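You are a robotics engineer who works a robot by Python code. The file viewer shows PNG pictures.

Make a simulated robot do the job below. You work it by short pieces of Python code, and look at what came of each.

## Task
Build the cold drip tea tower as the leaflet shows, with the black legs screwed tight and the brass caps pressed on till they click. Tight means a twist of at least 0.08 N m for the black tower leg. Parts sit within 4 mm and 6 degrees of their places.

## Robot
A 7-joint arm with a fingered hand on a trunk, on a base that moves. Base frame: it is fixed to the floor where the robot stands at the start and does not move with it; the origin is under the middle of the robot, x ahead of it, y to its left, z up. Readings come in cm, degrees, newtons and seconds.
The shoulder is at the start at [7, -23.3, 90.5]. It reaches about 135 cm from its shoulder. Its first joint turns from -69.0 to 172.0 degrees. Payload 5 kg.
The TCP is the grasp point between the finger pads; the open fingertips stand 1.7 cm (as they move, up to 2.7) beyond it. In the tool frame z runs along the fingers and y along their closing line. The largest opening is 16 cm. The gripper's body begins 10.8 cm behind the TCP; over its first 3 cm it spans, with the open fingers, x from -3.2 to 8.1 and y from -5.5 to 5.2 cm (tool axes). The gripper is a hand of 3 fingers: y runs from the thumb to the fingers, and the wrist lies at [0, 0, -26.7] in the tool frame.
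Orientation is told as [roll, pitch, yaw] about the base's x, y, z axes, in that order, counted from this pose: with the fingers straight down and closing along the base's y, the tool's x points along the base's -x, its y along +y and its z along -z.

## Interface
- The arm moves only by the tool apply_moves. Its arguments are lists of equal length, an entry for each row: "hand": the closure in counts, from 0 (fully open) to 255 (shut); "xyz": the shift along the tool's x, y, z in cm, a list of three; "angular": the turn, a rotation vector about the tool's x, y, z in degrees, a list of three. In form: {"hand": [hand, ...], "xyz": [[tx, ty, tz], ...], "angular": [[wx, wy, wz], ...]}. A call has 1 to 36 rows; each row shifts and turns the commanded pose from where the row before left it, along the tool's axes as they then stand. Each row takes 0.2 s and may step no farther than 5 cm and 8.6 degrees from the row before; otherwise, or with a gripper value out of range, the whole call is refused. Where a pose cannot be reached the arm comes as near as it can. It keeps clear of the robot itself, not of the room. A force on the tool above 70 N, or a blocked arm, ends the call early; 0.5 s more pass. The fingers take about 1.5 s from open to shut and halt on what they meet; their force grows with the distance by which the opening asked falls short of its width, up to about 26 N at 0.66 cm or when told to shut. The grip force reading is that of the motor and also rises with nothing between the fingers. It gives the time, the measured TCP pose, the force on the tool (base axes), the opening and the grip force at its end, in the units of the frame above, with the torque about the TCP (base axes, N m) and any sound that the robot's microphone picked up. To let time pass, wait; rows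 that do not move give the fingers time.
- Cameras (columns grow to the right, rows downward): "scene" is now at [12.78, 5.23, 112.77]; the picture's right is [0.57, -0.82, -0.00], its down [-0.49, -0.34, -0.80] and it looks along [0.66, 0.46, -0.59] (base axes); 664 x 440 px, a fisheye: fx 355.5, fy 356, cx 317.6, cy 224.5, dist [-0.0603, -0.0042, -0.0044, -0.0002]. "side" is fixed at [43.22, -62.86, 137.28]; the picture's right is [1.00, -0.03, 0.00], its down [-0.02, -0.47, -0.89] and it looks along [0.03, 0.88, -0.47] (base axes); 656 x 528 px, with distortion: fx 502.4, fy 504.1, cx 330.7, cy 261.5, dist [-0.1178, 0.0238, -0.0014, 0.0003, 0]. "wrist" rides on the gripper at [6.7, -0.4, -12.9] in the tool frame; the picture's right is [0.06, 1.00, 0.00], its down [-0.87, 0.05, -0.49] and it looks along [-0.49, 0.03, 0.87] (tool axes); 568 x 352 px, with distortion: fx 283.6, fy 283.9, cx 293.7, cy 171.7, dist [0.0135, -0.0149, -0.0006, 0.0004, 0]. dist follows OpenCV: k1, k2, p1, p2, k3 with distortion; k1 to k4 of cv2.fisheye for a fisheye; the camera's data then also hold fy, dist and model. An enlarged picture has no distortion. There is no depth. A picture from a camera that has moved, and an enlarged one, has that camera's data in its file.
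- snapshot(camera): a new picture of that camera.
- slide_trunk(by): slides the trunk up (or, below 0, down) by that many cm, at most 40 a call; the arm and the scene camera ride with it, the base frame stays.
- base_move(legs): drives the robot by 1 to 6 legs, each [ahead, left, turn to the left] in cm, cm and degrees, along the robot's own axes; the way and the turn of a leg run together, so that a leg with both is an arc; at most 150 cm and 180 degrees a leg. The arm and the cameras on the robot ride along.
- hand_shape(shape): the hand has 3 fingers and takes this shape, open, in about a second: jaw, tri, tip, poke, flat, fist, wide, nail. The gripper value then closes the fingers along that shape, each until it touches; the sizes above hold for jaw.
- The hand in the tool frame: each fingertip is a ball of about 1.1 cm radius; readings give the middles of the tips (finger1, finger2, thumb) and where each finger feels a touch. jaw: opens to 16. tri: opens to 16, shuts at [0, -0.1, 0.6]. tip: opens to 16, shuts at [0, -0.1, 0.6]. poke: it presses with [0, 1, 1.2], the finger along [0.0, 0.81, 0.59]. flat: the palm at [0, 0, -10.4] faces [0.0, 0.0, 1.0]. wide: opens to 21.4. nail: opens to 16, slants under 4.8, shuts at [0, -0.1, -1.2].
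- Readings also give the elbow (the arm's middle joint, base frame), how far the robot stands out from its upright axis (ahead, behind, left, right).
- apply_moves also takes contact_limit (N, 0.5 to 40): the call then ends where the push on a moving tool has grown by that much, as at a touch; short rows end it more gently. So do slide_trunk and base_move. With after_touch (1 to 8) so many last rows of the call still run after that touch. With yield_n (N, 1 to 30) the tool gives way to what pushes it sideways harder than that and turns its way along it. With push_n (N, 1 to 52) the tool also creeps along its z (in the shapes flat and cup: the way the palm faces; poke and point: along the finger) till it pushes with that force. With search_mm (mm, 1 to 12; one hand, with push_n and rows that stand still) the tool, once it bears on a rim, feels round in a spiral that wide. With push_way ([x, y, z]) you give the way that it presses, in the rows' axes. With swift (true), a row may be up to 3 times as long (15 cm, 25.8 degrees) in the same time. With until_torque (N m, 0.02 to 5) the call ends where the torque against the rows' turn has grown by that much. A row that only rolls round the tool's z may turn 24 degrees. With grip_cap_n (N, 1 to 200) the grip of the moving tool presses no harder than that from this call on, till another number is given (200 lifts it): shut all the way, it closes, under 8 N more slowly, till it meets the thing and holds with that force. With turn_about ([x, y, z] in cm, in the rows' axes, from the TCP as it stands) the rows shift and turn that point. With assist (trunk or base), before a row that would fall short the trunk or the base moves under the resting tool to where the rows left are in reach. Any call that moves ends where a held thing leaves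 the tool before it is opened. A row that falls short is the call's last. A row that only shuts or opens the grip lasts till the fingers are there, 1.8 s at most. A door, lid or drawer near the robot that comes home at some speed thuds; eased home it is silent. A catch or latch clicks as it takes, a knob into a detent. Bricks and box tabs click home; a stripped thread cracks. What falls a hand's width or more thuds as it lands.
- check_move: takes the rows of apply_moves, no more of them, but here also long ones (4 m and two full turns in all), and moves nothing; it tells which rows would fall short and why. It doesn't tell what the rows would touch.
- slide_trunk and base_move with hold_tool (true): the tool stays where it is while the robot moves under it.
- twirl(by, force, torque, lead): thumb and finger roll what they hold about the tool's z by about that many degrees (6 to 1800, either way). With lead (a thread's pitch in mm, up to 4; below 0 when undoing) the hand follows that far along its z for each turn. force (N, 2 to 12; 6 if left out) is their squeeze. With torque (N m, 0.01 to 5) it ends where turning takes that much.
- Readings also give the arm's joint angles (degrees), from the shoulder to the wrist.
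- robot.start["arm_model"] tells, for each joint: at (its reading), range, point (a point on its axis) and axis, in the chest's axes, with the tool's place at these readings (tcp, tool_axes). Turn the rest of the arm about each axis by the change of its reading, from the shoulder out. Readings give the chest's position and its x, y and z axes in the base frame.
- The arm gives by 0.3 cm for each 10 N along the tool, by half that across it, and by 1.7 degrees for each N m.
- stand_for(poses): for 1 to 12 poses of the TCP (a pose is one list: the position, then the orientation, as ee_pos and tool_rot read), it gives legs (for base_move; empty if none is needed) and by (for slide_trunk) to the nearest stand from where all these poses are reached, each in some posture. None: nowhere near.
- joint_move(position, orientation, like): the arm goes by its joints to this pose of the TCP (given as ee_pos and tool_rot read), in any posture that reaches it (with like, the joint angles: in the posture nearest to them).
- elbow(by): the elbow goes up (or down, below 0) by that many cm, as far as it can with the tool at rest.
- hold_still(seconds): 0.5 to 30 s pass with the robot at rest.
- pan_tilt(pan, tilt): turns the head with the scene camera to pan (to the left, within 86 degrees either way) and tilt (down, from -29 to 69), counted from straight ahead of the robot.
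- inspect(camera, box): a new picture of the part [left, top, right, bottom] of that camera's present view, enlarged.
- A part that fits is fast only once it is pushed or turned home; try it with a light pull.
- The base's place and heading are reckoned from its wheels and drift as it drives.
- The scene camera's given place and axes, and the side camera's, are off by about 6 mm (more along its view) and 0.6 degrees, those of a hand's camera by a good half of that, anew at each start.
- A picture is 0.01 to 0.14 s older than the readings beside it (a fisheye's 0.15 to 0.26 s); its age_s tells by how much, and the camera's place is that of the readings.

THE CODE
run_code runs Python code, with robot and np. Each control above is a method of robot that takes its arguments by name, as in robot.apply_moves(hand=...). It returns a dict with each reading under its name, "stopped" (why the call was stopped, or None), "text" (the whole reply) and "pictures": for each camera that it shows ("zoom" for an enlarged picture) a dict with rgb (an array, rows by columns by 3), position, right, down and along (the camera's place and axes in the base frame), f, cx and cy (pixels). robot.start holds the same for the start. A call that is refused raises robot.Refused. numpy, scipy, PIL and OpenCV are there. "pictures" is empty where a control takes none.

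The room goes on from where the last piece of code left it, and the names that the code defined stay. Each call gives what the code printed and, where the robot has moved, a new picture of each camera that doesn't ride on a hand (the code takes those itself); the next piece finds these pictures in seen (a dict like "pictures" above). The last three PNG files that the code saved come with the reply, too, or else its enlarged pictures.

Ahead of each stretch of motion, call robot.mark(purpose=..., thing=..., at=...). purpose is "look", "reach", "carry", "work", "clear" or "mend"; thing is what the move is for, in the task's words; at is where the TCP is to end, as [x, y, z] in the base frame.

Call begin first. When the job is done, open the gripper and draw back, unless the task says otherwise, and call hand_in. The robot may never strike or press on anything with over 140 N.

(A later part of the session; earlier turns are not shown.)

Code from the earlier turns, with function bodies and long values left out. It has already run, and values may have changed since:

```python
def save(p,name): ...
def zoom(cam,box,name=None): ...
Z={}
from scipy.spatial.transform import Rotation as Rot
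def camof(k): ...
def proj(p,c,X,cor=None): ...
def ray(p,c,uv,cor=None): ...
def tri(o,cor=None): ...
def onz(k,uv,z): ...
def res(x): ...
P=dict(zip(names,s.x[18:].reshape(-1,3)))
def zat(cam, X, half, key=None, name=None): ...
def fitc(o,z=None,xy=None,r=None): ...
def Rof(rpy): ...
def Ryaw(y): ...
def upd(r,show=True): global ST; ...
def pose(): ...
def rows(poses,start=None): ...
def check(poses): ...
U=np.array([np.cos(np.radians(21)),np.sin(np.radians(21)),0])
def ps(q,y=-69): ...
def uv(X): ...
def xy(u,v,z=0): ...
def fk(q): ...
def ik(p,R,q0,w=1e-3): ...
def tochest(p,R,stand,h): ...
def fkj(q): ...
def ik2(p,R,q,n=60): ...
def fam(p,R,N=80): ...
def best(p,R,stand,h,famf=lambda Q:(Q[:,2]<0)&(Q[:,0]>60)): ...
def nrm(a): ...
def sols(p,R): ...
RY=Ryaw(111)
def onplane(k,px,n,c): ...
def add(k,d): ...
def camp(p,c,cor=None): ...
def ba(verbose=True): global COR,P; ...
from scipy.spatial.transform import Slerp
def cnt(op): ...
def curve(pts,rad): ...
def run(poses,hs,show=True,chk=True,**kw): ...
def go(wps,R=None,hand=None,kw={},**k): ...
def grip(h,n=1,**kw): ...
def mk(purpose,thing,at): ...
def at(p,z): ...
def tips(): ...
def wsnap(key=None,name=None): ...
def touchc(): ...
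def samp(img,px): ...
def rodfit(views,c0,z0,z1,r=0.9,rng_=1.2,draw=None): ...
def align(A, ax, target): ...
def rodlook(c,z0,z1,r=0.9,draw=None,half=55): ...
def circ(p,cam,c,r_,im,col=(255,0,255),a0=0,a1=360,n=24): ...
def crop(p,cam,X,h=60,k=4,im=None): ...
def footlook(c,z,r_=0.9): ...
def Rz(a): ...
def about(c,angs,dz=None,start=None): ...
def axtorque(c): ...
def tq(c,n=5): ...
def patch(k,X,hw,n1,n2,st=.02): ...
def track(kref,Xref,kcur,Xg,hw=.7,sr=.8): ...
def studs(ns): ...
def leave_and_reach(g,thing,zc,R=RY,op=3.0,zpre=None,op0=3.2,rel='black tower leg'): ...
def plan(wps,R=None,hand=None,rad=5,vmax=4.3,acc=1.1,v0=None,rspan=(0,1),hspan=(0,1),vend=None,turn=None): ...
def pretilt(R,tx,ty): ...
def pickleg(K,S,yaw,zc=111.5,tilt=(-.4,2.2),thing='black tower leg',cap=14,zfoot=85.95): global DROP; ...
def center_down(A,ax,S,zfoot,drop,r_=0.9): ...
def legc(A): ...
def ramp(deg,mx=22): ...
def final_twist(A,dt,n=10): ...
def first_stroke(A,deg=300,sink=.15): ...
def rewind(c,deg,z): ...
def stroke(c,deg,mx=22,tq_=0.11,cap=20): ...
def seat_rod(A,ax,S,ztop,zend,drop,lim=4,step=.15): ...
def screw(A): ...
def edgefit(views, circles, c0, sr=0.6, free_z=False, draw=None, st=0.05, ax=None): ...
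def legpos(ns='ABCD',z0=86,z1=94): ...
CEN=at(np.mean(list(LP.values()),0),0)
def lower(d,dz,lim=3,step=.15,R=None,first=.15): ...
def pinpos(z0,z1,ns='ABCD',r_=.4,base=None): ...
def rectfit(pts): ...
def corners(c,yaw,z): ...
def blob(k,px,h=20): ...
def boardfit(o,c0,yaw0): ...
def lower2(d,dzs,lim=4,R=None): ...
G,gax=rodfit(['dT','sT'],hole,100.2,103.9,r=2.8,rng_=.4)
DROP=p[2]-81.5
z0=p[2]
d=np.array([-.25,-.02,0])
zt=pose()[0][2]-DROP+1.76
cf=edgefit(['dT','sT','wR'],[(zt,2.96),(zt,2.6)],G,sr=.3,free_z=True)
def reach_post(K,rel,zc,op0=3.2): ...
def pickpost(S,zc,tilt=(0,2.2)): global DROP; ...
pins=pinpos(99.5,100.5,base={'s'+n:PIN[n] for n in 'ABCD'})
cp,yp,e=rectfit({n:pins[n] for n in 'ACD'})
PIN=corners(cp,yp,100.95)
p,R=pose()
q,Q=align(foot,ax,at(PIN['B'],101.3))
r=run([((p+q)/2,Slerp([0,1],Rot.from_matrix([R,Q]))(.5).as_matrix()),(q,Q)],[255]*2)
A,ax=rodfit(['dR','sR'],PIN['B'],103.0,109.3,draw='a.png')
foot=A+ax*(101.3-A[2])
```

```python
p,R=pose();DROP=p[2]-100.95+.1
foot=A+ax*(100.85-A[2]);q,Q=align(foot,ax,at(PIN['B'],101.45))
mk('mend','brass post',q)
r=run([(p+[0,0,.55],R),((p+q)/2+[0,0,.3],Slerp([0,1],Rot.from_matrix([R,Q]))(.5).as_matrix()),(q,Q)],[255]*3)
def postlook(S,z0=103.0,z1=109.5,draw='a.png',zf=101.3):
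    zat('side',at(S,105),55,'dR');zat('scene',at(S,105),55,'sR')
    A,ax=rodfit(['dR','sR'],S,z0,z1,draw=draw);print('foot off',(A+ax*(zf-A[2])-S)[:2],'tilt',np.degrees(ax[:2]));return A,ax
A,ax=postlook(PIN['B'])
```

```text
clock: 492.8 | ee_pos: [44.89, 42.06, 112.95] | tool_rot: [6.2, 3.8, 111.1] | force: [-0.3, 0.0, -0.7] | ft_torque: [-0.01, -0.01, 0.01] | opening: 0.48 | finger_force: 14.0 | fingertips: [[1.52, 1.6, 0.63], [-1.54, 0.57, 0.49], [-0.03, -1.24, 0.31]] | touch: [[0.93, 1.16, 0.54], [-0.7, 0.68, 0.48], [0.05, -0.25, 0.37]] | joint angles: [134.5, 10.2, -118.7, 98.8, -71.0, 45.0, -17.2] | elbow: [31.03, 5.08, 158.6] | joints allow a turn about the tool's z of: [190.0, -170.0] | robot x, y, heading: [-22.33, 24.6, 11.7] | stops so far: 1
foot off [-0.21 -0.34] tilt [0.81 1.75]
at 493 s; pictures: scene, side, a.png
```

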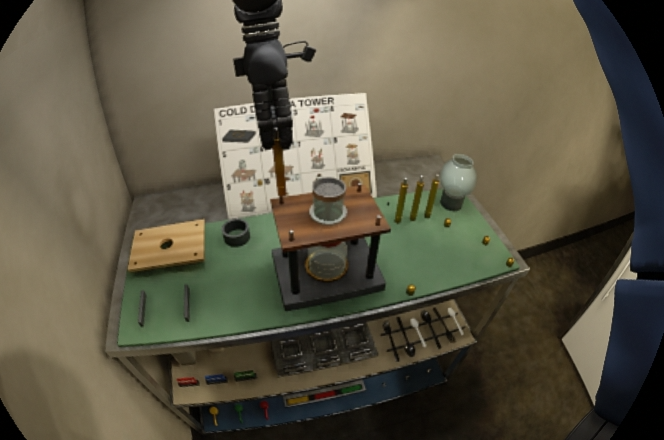

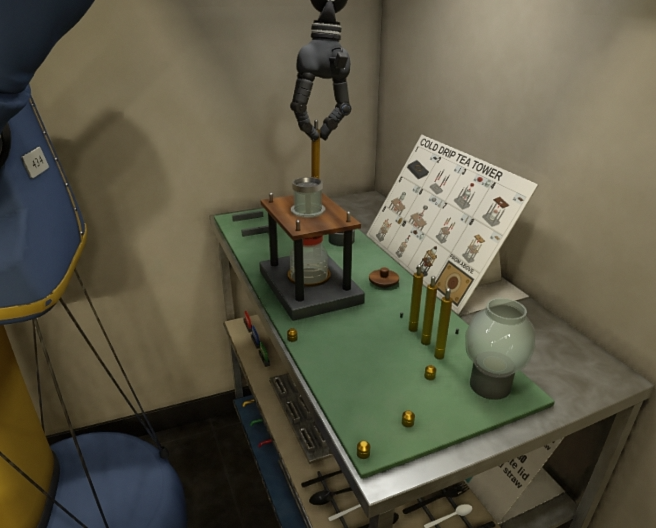

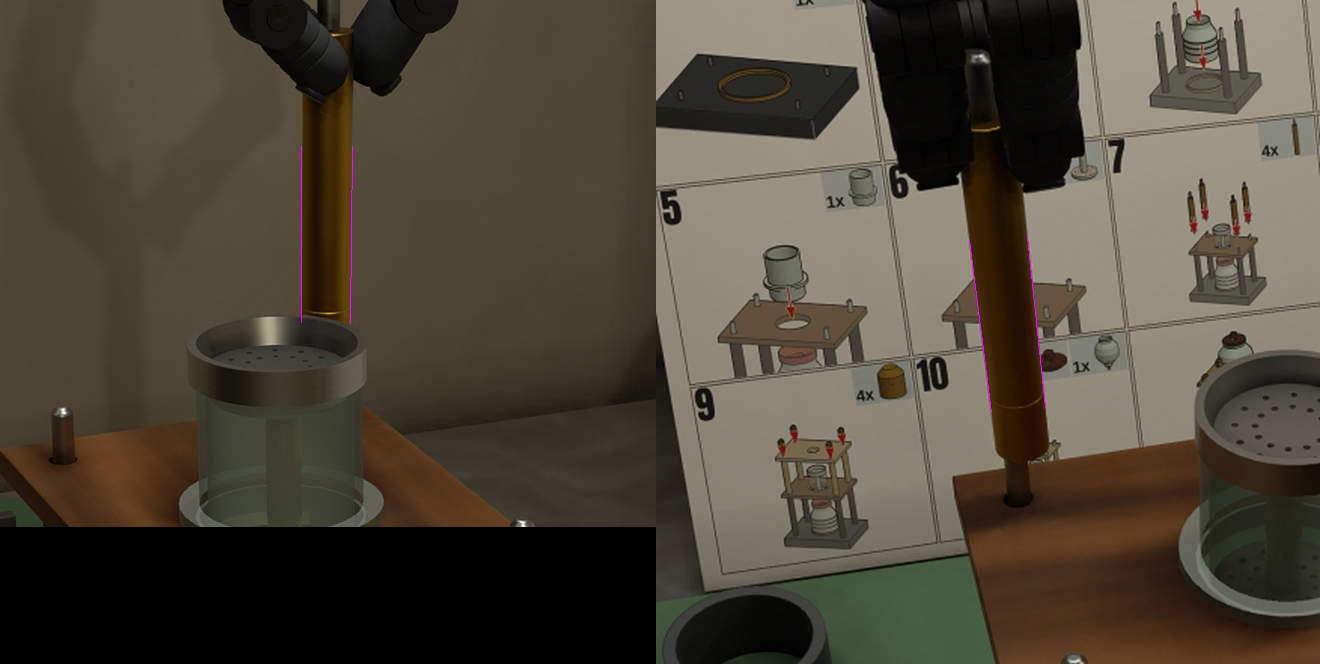

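```python
def seat_post(A,ax,S,lim=5):
    p,R=pose();foot=A+ax*(p[2]-DROP-A[2]);q,Q=align(foot,ax,at(S,max(foot[2]-.1,101.25)));z0=q[2]-DROP
    dz=list(np.arange(.15,z0-100.3,.15));dz+=list(np.arange(dz[-1]+.25,z0-99.4,.25));dz+=list(np.arange(dz[-1]+.15,z0-98.6,.15))
    poses=[(at(q,p[2]),Q),(q,Q)]+[(q-[0,0,z],Q) for z in dz]
    r=run(poses,[255]*len(poses),contact_limit=lim);print('foot z',round(pose()[0][2]-DROP,2));return r
mk('carry','brass post',pose()[0]-[0,0,2.1])
r=seat_post(A,ax,PIN['B'])
A,ax=postlook(PIN['B'],103,108.3)
```

```text
clock: 494.7 | ee_pos: [44.97, 41.98, 112.49] | tool_rot: [4.9, 2.4, 111.0] | force: [0.1, 0.1, 1.8] | ft_torque: [-0.01, -0.03, 0.0] | opening: 0.44 | finger_force: 14.2 | fingertips: [[1.52, 1.6, 0.63], [-1.54, 0.57, 0.49], [-0.03, -1.24, 0.31]] | touch: [[0.9, 1.14, 0.61], [-0.74, 0.64, 0.42], [-0.02, -0.16, 0.41]] | joint angles: [134.0, 11.7, -117.8, 100.1, -69.9, 43.2, -15.9] | elbow: [31.11, 4.02, 158.22] | joints allow a turn about the tool's z of: [190.0, -170.0] | robot x, y, heading: [-22.33, 24.6, 11.7] | stops so far: 1 | stopped in row 7: the force on the tool changed by as much as was asked; the commanded pose now lies on the row's line, as far along as the tool got
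foot z 100.82
foot off [-0.04 -0.54] tilt [0.34 2.47]
at 495 s; pictures: scene, side, a.png
```

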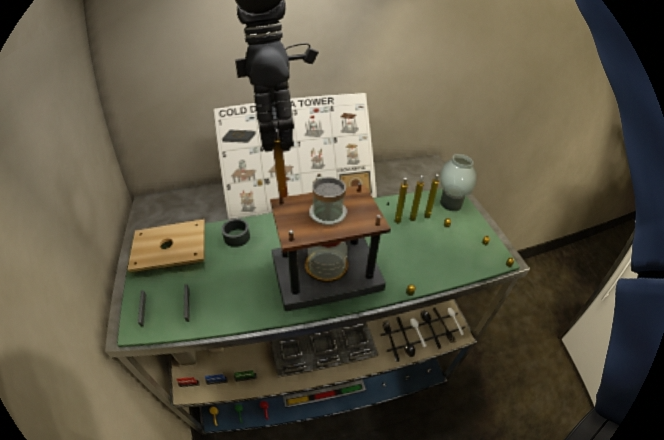

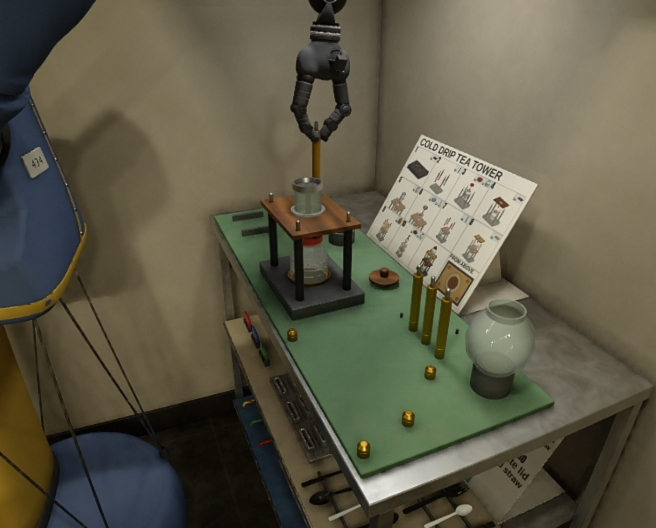

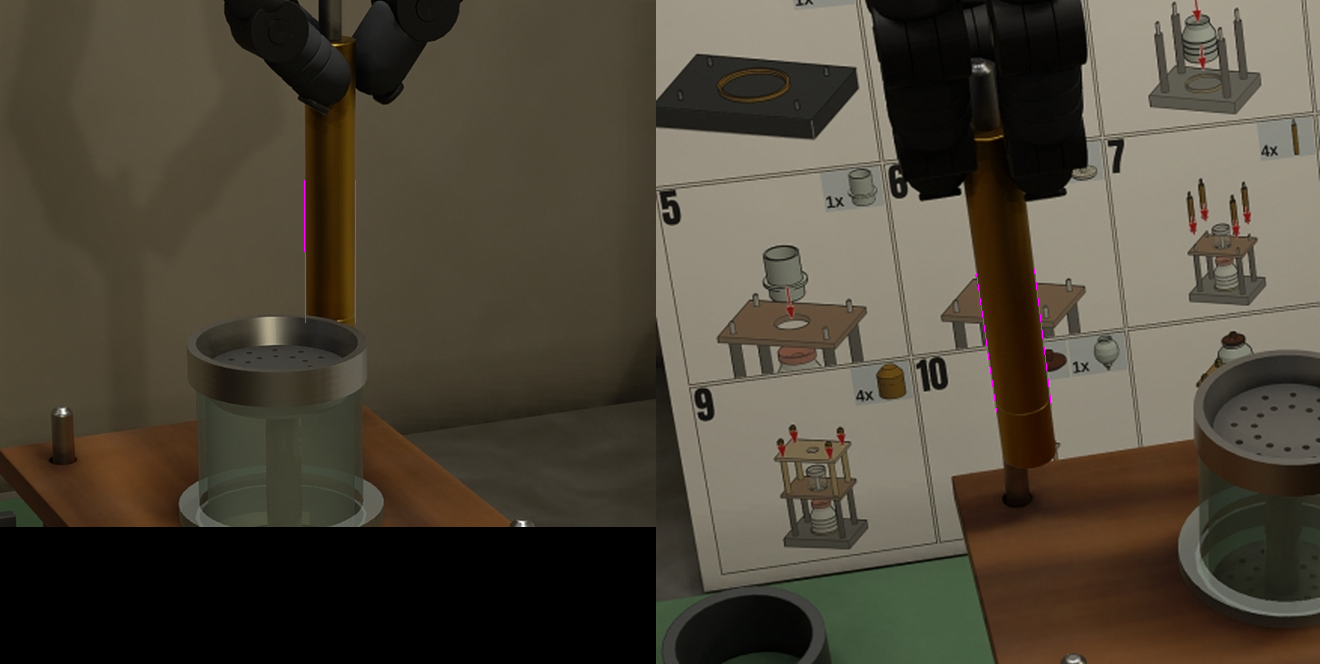

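```python
p,R=pose();mk('mend','brass post',p+[0,0,.45])
r=run([(p+[0,0,.45],R)],[255])
A,ax=postlook(PIN['B'],103,109.3)
zat('wrist',at(PIN['B'],108),110,'wR','b.png')
```

```text
clock: 495.2 | ee_pos: [44.82, 41.99, 113.04] | tool_rot: [4.9, 2.4, 111.0] | force: [0.0, -1.1, -1.0] | ft_torque: [0.03, -0.04, 0.01] | opening: 0.44 | finger_force: 13.8 | fingertips: [[1.52, 1.6, 0.63], [-1.54, 0.57, 0.49], [-0.03, -1.24, 0.31]] | touch: [[0.87, 1.14, 0.59], [-0.76, 0.67, 0.36], [0.05, -0.17, 0.41]] | joint angles: [134.3, 11.7, -117.7, 99.9, -70.1, 43.5, -16.1] | elbow: [31.3, 3.31, 158.53] | joints allow a turn about the tool's z of: [190.0, -170.0] | robot x, y, heading: [-22.33, 24.6, 11.7] | stops so far: 1
foot off [-0.1  -0.57] tilt [0.84 2.67]
at 495 s; pictures: scene, side, a.png, b.png
```

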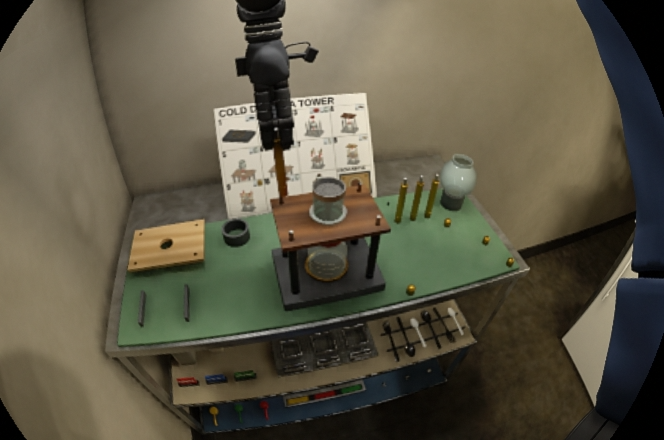

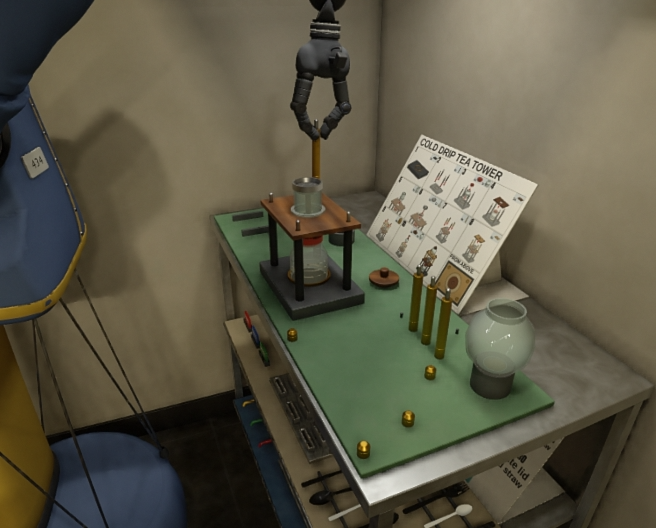

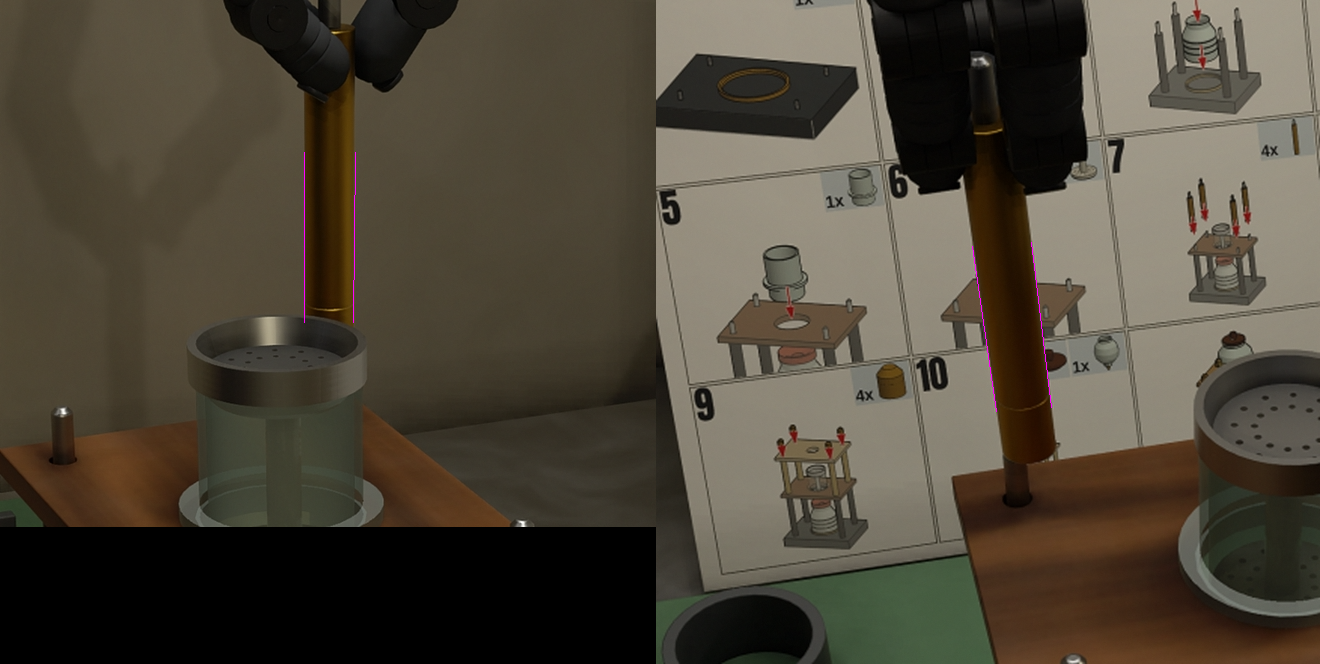

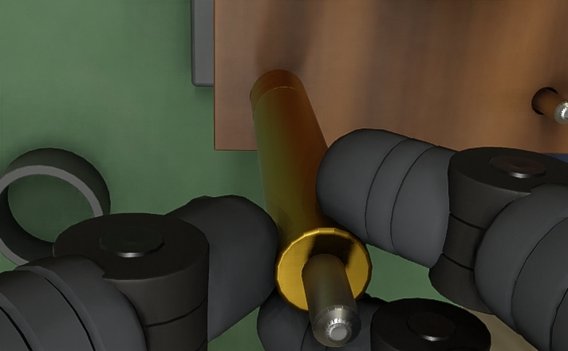

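```python
p,R=pose();foot=A+ax*(p[2]-DROP-A[2]);q,Q=align(foot,ax,at(PIN['B'],foot[2]))
mk('mend','brass post',q)
r=run([((p+q)/2,Slerp([0,1],Rot.from_matrix([R,Q]))(.5).as_matrix()),(q,Q)],[255]*2)
A,ax=postlook(PIN['B'],103,109.3)
```

```text
clock: 496.1 | ee_pos: [44.61, 41.95, 113.02] | tool_rot: [3.2, 0.1, 111.0] | force: [-0.3, 1.3, -0.5] | ft_torque: [0.02, 0.01, 0.0] | opening: 0.44 | finger_force: 13.7 | fingertips: [[1.52, 1.6, 0.63], [-1.54, 0.57, 0.49], [-0.03, -1.24, 0.31]] | touch: [[0.95, 1.11, 0.63], [-0.75, 0.7, 0.36], [0.02, -0.2, 0.47]] | joint angles: [133.8, 13.9, -116.4, 101.8, -68.3, 41.3, -14.2] | elbow: [31.55, 1.98, 157.73] | joints allow a turn about the tool's z of: [190.0, -170.0] | robot x, y, heading: [-22.33, 24.6, 11.8] | stops so far: 1
foot off [-0.01 -0.05] tilt [-0.27  0.07]
at 496 s; pictures: scene, side, a.png
```

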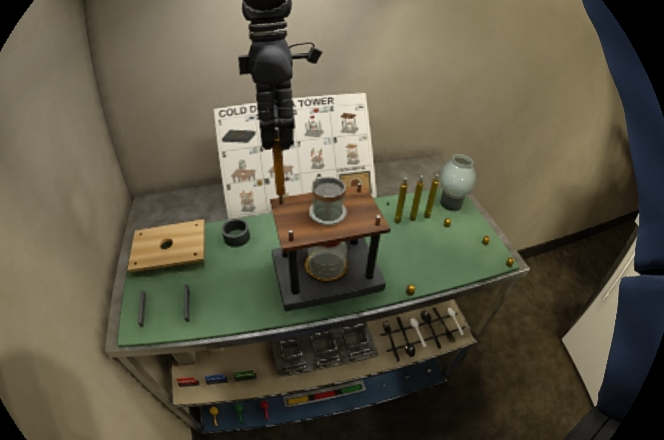

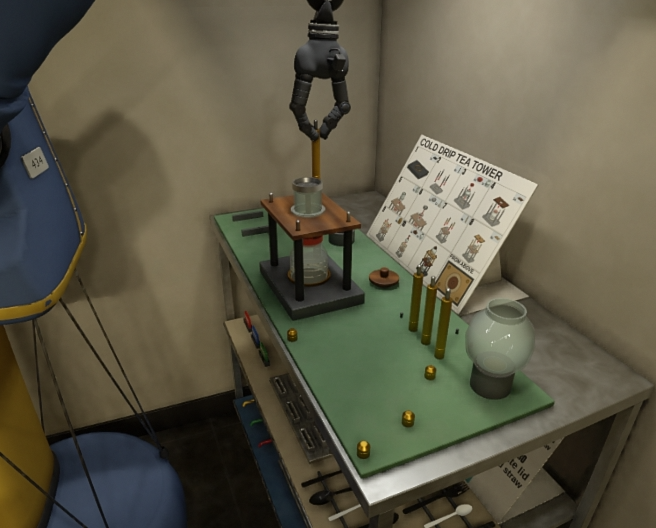

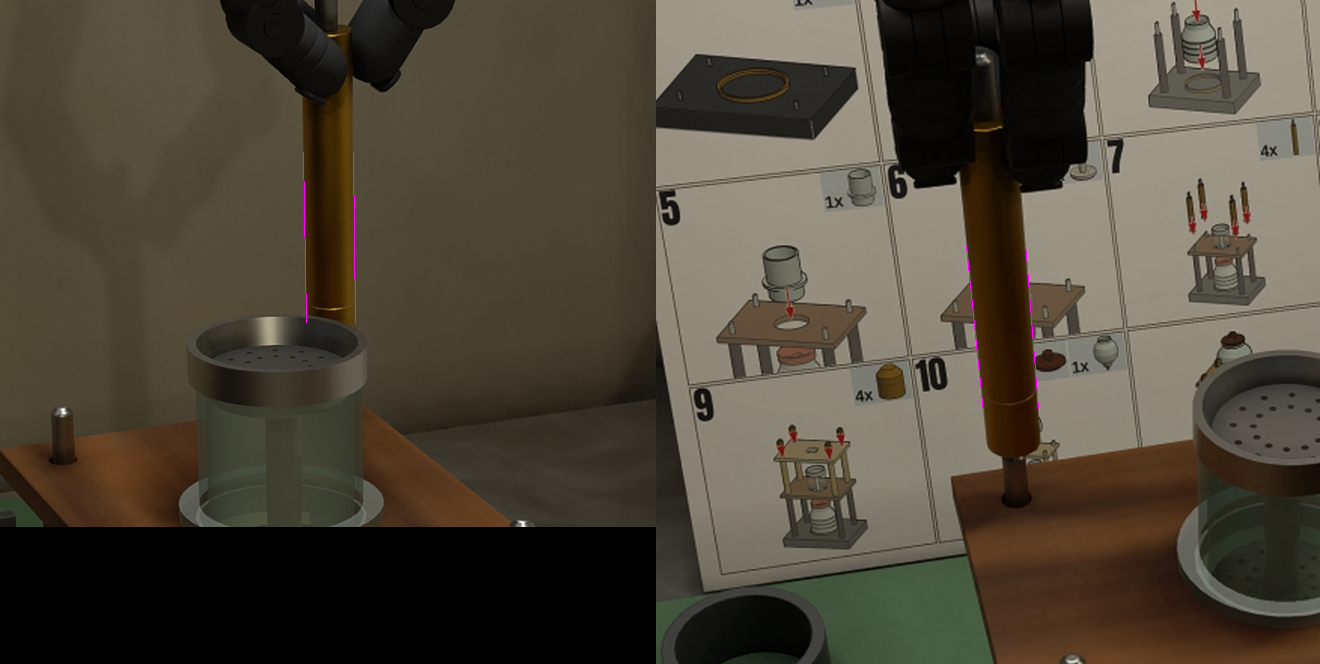

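```python
def down_post(d=(0,0,0),lim=4):
    p,R=pose();z0=p[2]-DROP
    dz=list(np.arange(.12,z0-100.4,.12));dz+=list(np.arange(dz[-1]+.22,z0-99.4,.22));dz+=list(np.arange(dz[-1]+.15,z0-98.6,.15))
    r=lower2(np.array(d),dz,lim=lim);print('foot z',round(pose()[0][2]-DROP,2));return r
mk('carry','brass post',pose()[0]-[0,0,2.1])
r=down_post([0,.03,0])
A,ax=postlook(PIN['B'],103,108)
```

```text
clock: 500.2 | ee_pos: [44.79, 42.09, 110.47] | tool_rot: [3.2, 0.1, 111.1] | force: [0.6, -0.4, 1.5] | ft_torque: [-0.01, 0.04, -0.01] | opening: 0.5 | finger_force: 14.0 | fingertips: [[1.39, 1.49, 0.58], [-1.54, 0.57, 0.49], [-0.03, -1.24, 0.31]] | touch: [[0.9, 1.12, 0.45], [-0.72, 0.73, 0.32], [-0.02, -0.12, 0.38]] | joint angles: [132.0, 14.1, -116.4, 102.6, -67.6, 39.3, -13.3] | elbow: [32.81, 1.86, 156.53] | joints allow a turn about the tool's z of: [190.0, -170.0] | robot x, y, heading: [-22.33, 24.6, 11.7] | stops so far: 1 | stopped in row 17: the force on the tool changed by as much as was asked; the commanded pose now lies on the row's line, as far along as the tool got
foot z 98.8
foot off [0.01 0.01] tilt [0.17 0.23]
at 500 s; pictures: scene, side, a.png
```

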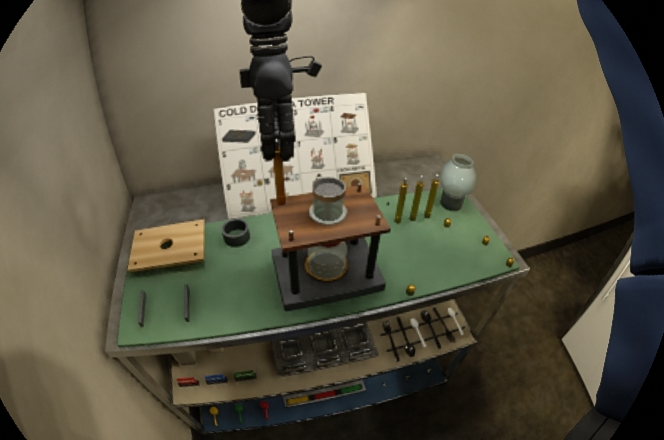

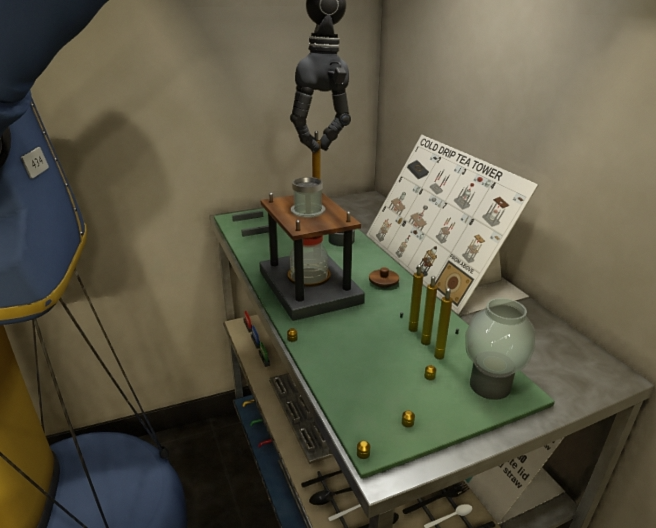

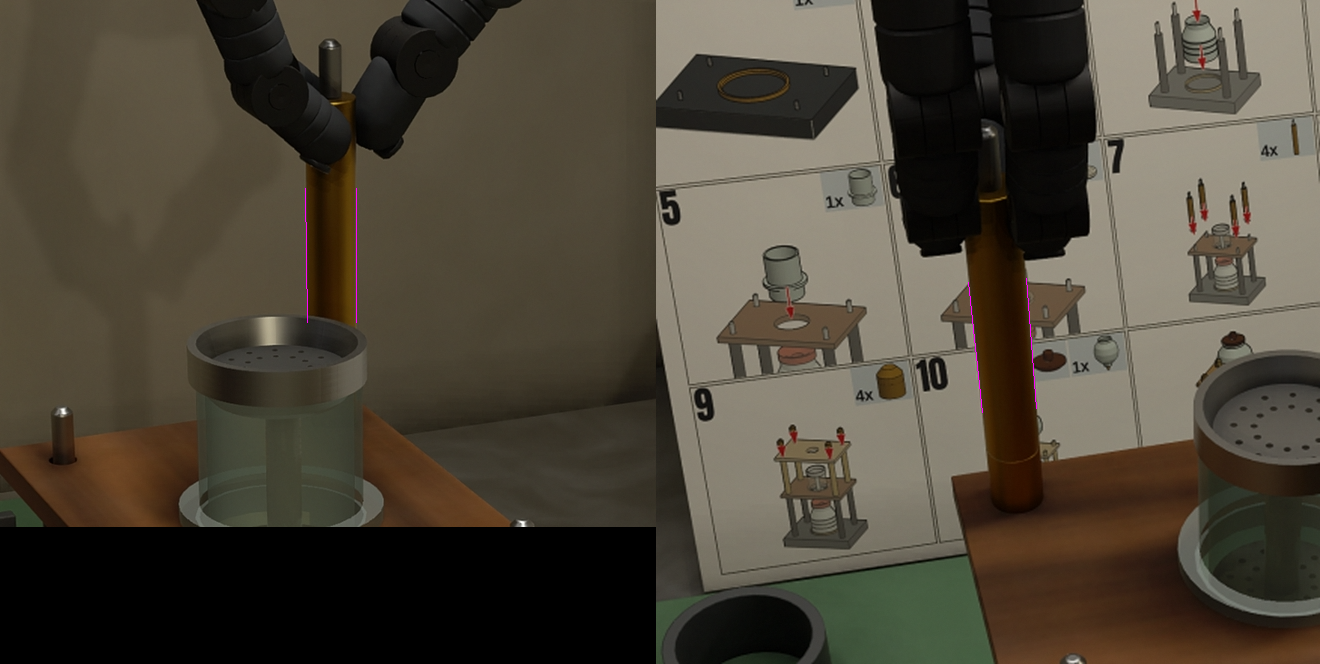

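```python
mk('work','brass post',pose()[0]-[0,0,.2])
r=grip(255,4,push_n=8)
zat('side',at(PIN['B'],110),55,'dR','b.png');zat('scene',at(PIN['B'],106),55,'sR','c.png');footlook(PIN['B'],99.22)
```

```text
clock: 501.1 | ee_pos: [44.76, 42.09, 110.43] | tool_rot: [3.2, 0.1, 111.0] | force: [0.9, -0.3, 6.9] | mean force: [0.68, -0.27, 5.4] | ft_torque: [-0.03, 0.06, -0.01] | opening: 0.49 | finger_force: 14.1 | fingertips: [[1.57, 1.44, 0.48], [-1.54, 0.57, 0.49], [-0.04, -1.04, 0.36]] | touch: [[0.86, 1.11, 0.53], [-0.72, 0.63, 0.37], [0.0, -0.22, 0.37]] | joint angles: [131.9, 14.1, -116.4, 102.6, -67.6, 39.2, -13.3] | elbow: [33.03, 2.07, 156.58] | joints allow a turn about the tool's z of: [190.0, -170.0] | robot x, y, heading: [-22.33, 24.6, 11.7] | stops so far: 1
at 501 s; pictures: scene, side, b.png, c.png, a.png
```

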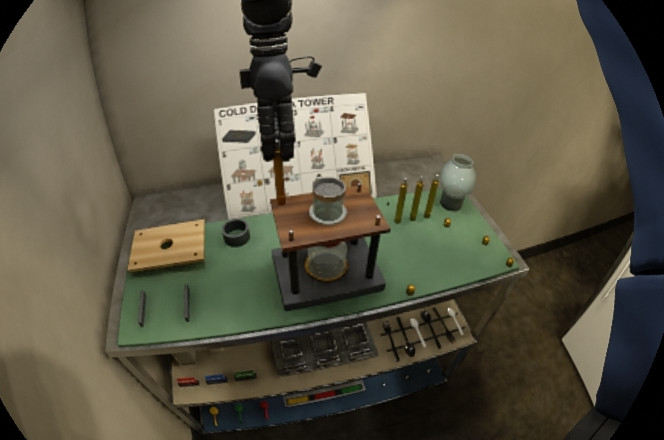

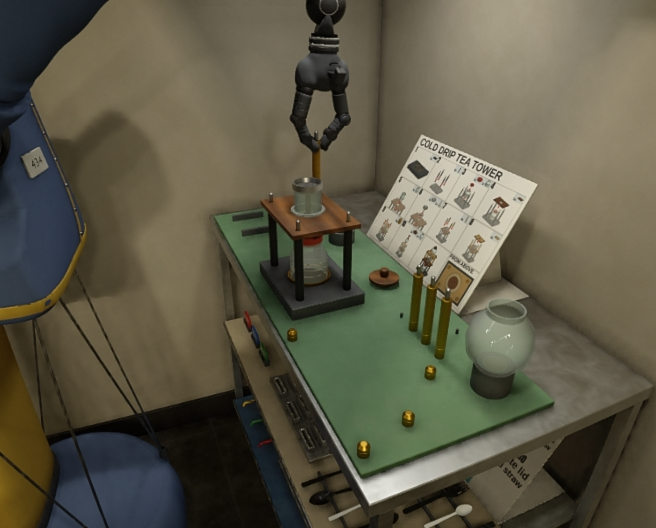

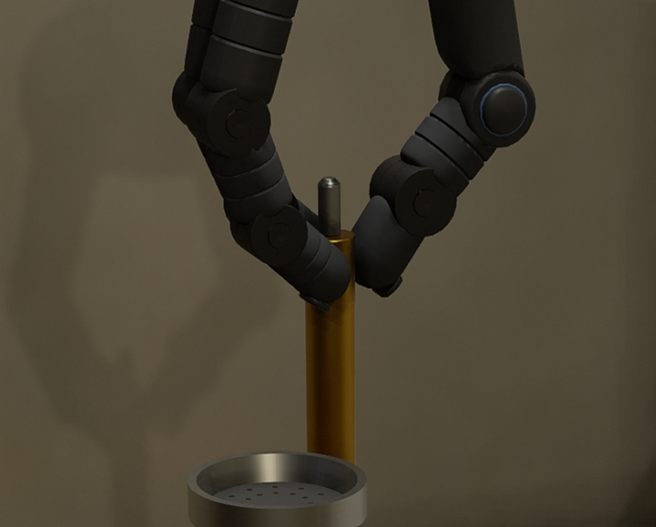

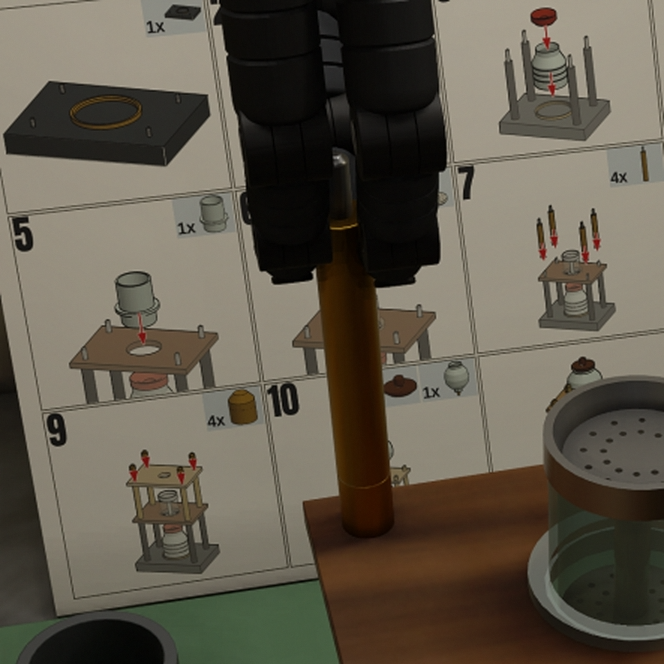

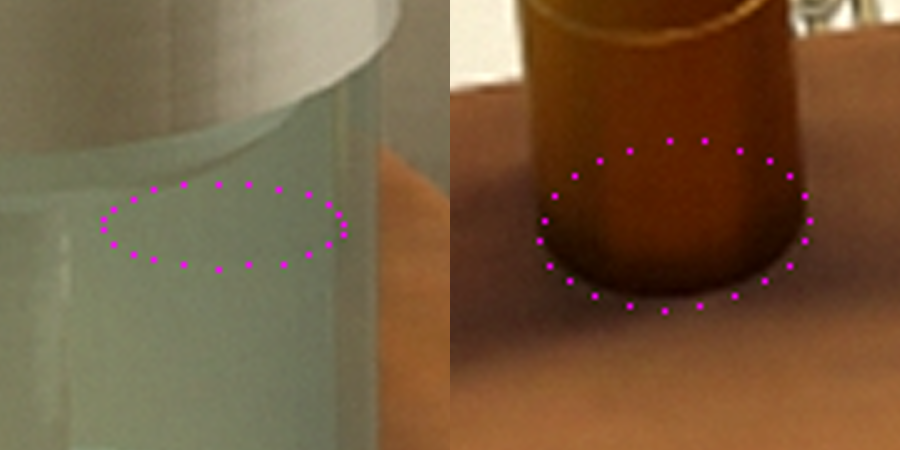

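```python
def pickpost(S,zc,tilt=(0,2.6)):
    global DROP
    grip(255,3,grip_cap_n=14);p,R=pose();DROP=p[2]-81.48+.12
    c,rr=touchc();assert .7<rr<1.1
    Q=pretilt(RY,*tilt);tg=at(S,102.1+DROP-.6)-Q@np.array([c[0],c[1]+.05,.6])
    mk('carry','brass post',tg)
    return go([at(p,zc),at(tg,zc),tg],Q,rad=[7,2.5],rspan=(.15,.9))
def align_post(A,ax,S):
    p,R=pose();foot=A+ax*(p[2]-DROP-A[2]);q,Q=align(foot,ax,at(S,101.55))
    return run([((p+q)/2+[0,0,.1],Slerp([0,1],Rot.from_matrix([R,Q]))(.6).as_matrix()),(q,Q)],[255]*2)
r=reach_post(P['G2'],'brass post',118)
if not r['stopped']:
    r=pickpost(PIN['A'],119)
    A,ax=postlook(PIN['A'],102.6,110)
```

```text
clock: 507.6 | ee_pos: [62.74, 15.68, 92.46] | tool_rot: [0.2, 0.4, 110.8] | force: [-0.5, -0.5, -0.7] | ft_torque: [-0.03, -0.02, 0.01] | opening: 3.22 | finger_force: 0.1 | fingertips: [[1.49, 2.6, 0.6], [-1.49, 2.56, 0.53], [0.01, -2.84, 0.5]] | joint angles: [120.0, 34.2, -128.7, 97.7, -66.7, 21.2, -39.4] | elbow: [37.44, -16.45, 143.16] | joints allow a turn about the tool's z of: [210.0, -130.0] | robot x, y, heading: [-22.33, 24.6, 11.7] | stops so far: 1
clock: 509.5 | ee_pos: [62.74, 15.68, 92.47] | tool_rot: [0.2, 0.3, 110.8] | force: [1.2, 0.1, -0.3] | mean force: [-0.39, 0.08, 0.04] | ft_torque: [0.02, 0.03, -0.01] | opening: 0.51 | finger_force: 10.0 | fingertips: [[1.52, 0.68, 0.49], [-1.52, 1.45, 0.66], [0.03, -1.51, 0.39]] | touch: [[0.65, 0.44, 0.53], [-0.9, 0.85, 0.7], [-0.26, -0.52, 0.45]] | joint angles: [120.0, 34.2, -128.7, 97.7, -66.7, 21.2, -39.4] | elbow: [37.44, -16.45, 143.16] | joints allow a turn about the tool's z of: [210.0, -130.0] | robot x, y, heading: [-22.34, 24.6, 11.7] | stops so far: 1
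clock: 513.8 | ee_pos: [35.01, 37.64, 113.07] | tool_rot: [2.6, -0.3, 111.1] | force: [0.4, -0.8, -0.3] | ft_torque: [0.0, 0.0, -0.03] | opening: 0.5 | finger_force: 13.8 | fingertips: [[1.57, 0.61, 0.51], [-1.44, 1.47, 0.61], [-0.01, -1.41, 0.38]] | touch: [[0.75, 0.52, 0.52], [-0.79, 0.91, 0.64], [-0.27, -0.47, 0.5]] | joint angles: [136.3, 20.4, -110.7, 117.3, -66.4, 39.2, -2.6] | elbow: [30.0, -4.68, 159.12] | joints allow a turn about the tool's z of: [170.0, -180.0] | robot x, y, heading: [-22.34, 24.6, 11.7] | stops so far: 1
foot off [-0.13  0.04] tilt [-0.34 -0.09]
at 514 s; pictures: scene, side, a.png
```

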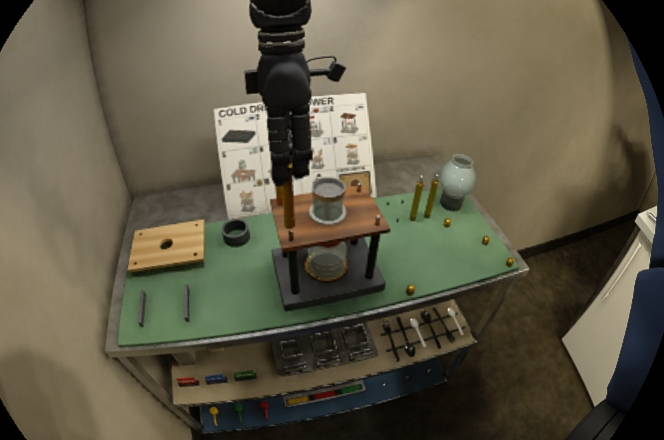

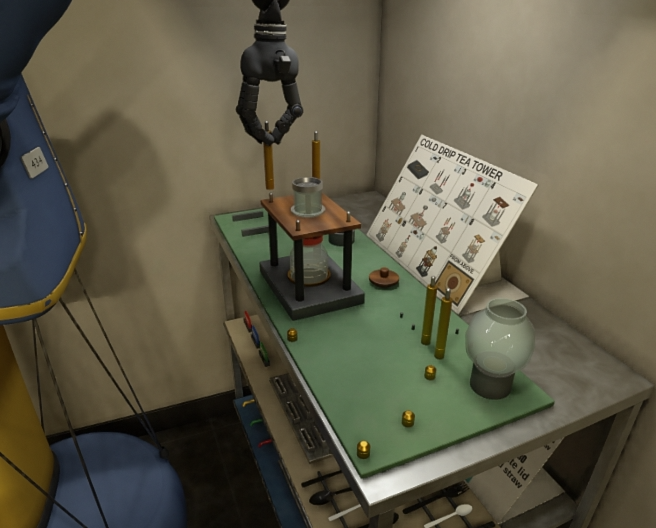

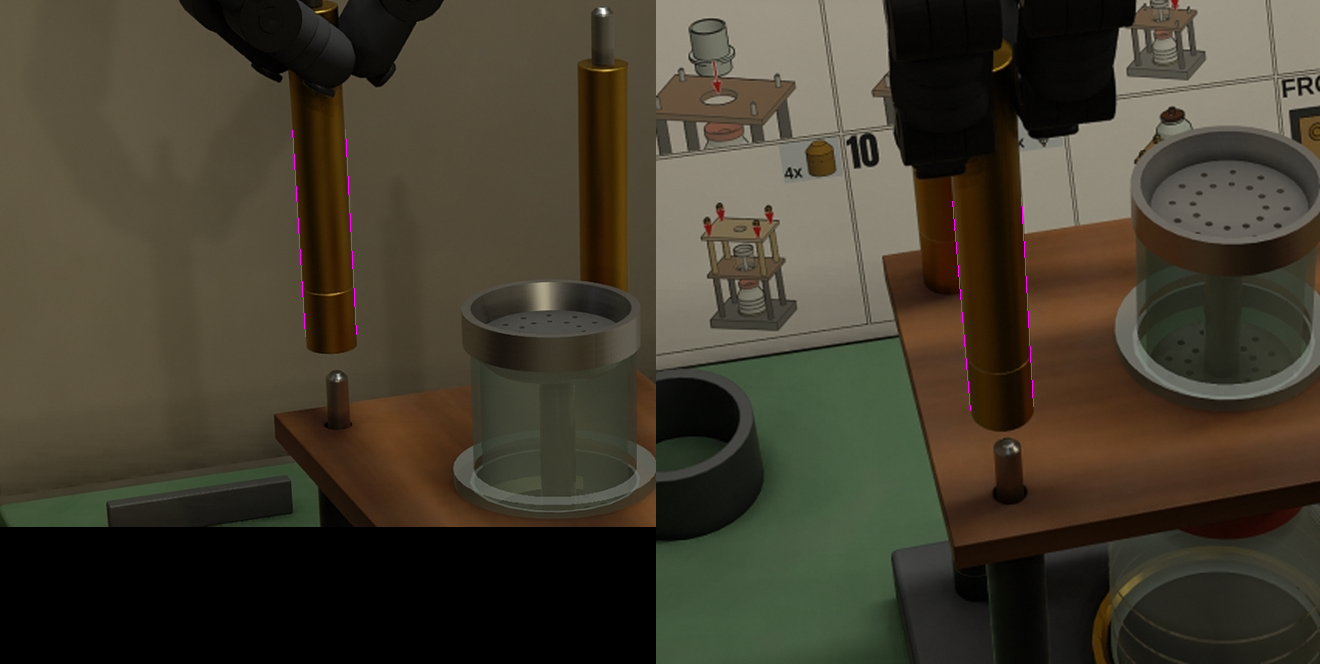

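```python
def place_post(A,ax,S):
    mk('carry','brass post',pose()[0]-[0,0,2.9])
    align_post(A,ax,S);A,ax=postlook(S,102.2,109.5,draw=None);d=at(S-(A+ax*(101.3-A[2])),0)
    if np.linalg.norm(d)>.25: return False
    r=down_post(d*.8);ok=pose()[0][2]-DROP<99.6
    if ok: mk('work','brass post',pose()[0]-[0,0,.1]);grip(255,3,push_n=7)
    postlook(S,101,108);return ok
ok=place_post(A,ax,PIN['A']);print(ok)
```

```text
clock: 514.5 | ee_pos: [35.2, 37.62, 112.71] | tool_rot: [2.6, -0.3, 111.1] | force: [0.4, -0.2, -1.1] | ft_torque: [0.0, -0.04, -0.03] | opening: 0.43 | finger_force: 13.6 | fingertips: [[1.57, 0.61, 0.51], [-1.44, 1.47, 0.61], [-0.01, -1.41, 0.38]] | touch: [[0.67, 0.5, 0.54], [-0.92, 0.95, 0.57], [-0.19, -0.49, 0.57]] | joint angles: [136.0, 20.4, -110.9, 117.1, -66.4, 38.9, -2.8] | elbow: [30.2, -4.85, 158.65] | joints allow a turn about the tool's z of: [170.0, -180.0] | robot x, y, heading: [-22.34, 24.6, 11.7] | stops so far: 1
foot off [0.16 0.29] tilt [-0.36 -1.18]
False
at 515 s; pictures: scene, side, 584_zoom.png, 585_zoom.png
```

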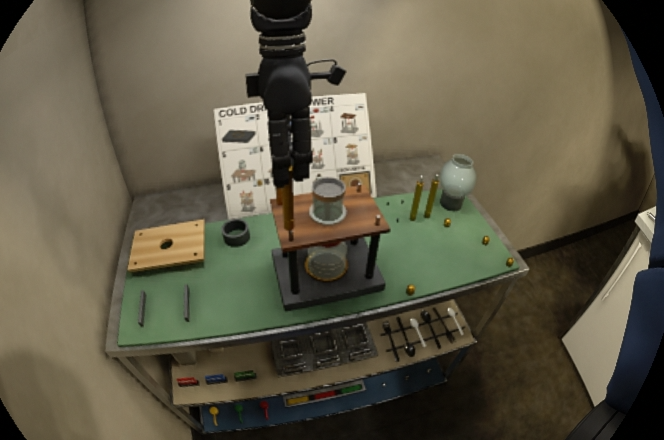

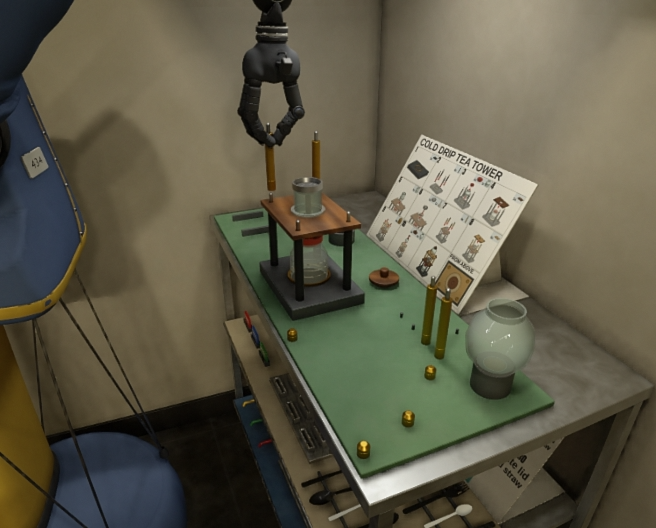

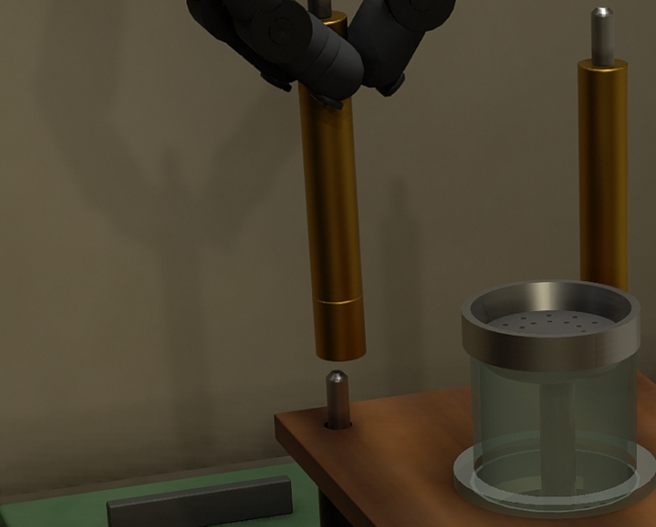

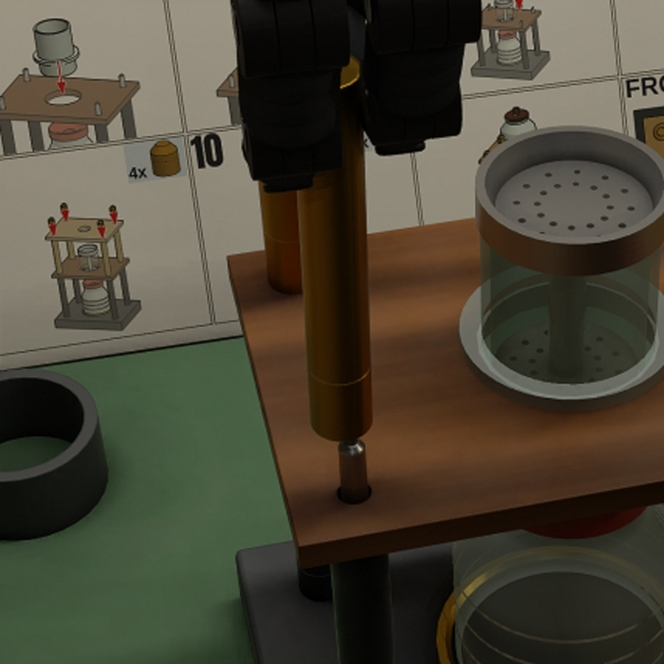

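```python
def footerr(S,draw=None):
    A,ax=postlook(S,102.2,109.5,draw=draw);return at(S-(A+ax*(101.4-A[2])),0)
def finish_post(S,tries=3):
    d=footerr(S)
    for i in range(tries):
        if np.linalg.norm(d)<.11: break
        p,R=pose();run([(p+d*.9,R)]*2,[255]*2,show=False,chk=False);d=footerr(S)
    if np.linalg.norm(d)>.14: return False
    r=down_post(d*.6);ok=pose()[0][2]-DROP<99.6
    if ok: mk('work','brass post',pose()[0]-[0,0,.1]);grip(255,3,push_n=7)
    postlook(S,101,108);return ok
mk('carry','brass post',pose()[0]-[0,0,2.4])
ok=finish_post(PIN['A']);print(ok)
```

```text
foot off [0.16 0.29] tilt [-0.36 -1.18]
foot off [0.02 0.04] tilt [-0.58 -1.34]
clock: 519.4 | ee_pos: [35.04, 37.25, 110.05] | tool_rot: [2.6, -0.4, 111.1] | force: [0.3, 0.6, 1.7] | ft_torque: [0.03, 0.02, 0.01] | opening: 0.45 | finger_force: 14.2 | fingertips: [[1.56, 0.63, 0.61], [-1.46, 1.49, 0.64], [-0.01, -1.41, 0.38]] | touch: [[0.72, 0.51, 0.55], [-0.91, 0.9, 0.56], [-0.2, -0.5, 0.41]] | joint angles: [134.4, 20.5, -111.7, 118.7, -65.1, 36.3, -1.5] | elbow: [31.12, -4.51, 157.37] | joints allow a turn about the tool's z of: [170.0, -180.0] | robot x, y, heading: [-22.33, 24.6, 11.7] | stops so far: 1 | stopped in row 19: the force on the tool changed by as much as was asked; the commanded pose now lies on the row's line, as far along as the tool got
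foot z 98.94
clock: 520.4 | ee_pos: [35.0, 37.29, 110.0] | tool_rot: [2.6, -0.4, 111.1] | force: [1.2, 0.9, 4.7] | mean force: [0.09, 0.32, 3.93] | ft_torque: [-0.02, -0.03, 0.02] | opening: 0.49 | finger_force: 14.1 | fingertips: [[1.56, 0.63, 0.61], [-1.46, 1.49, 0.64], [-0.01, -1.41, 0.38]] | touch: [[0.78, 0.48, 0.53], [-0.85, 0.92, 0.68], [-0.24, -0.52, 0.38]] | joint angles: [134.3, 20.6, -111.7, 118.7, -65.1, 36.2, -1.5] | elbow: [31.7, -4.75, 157.45] | joints allow a turn about the tool's z of: [170.0, -180.0] | robot x, y, heading: [-22.33, 24.6, 11.7] | stops so far: 1
foot off [-0.06 -0.05] tilt [-0.21 -1.68]
True
at 520 s; pictures: scene, side, a.png
```

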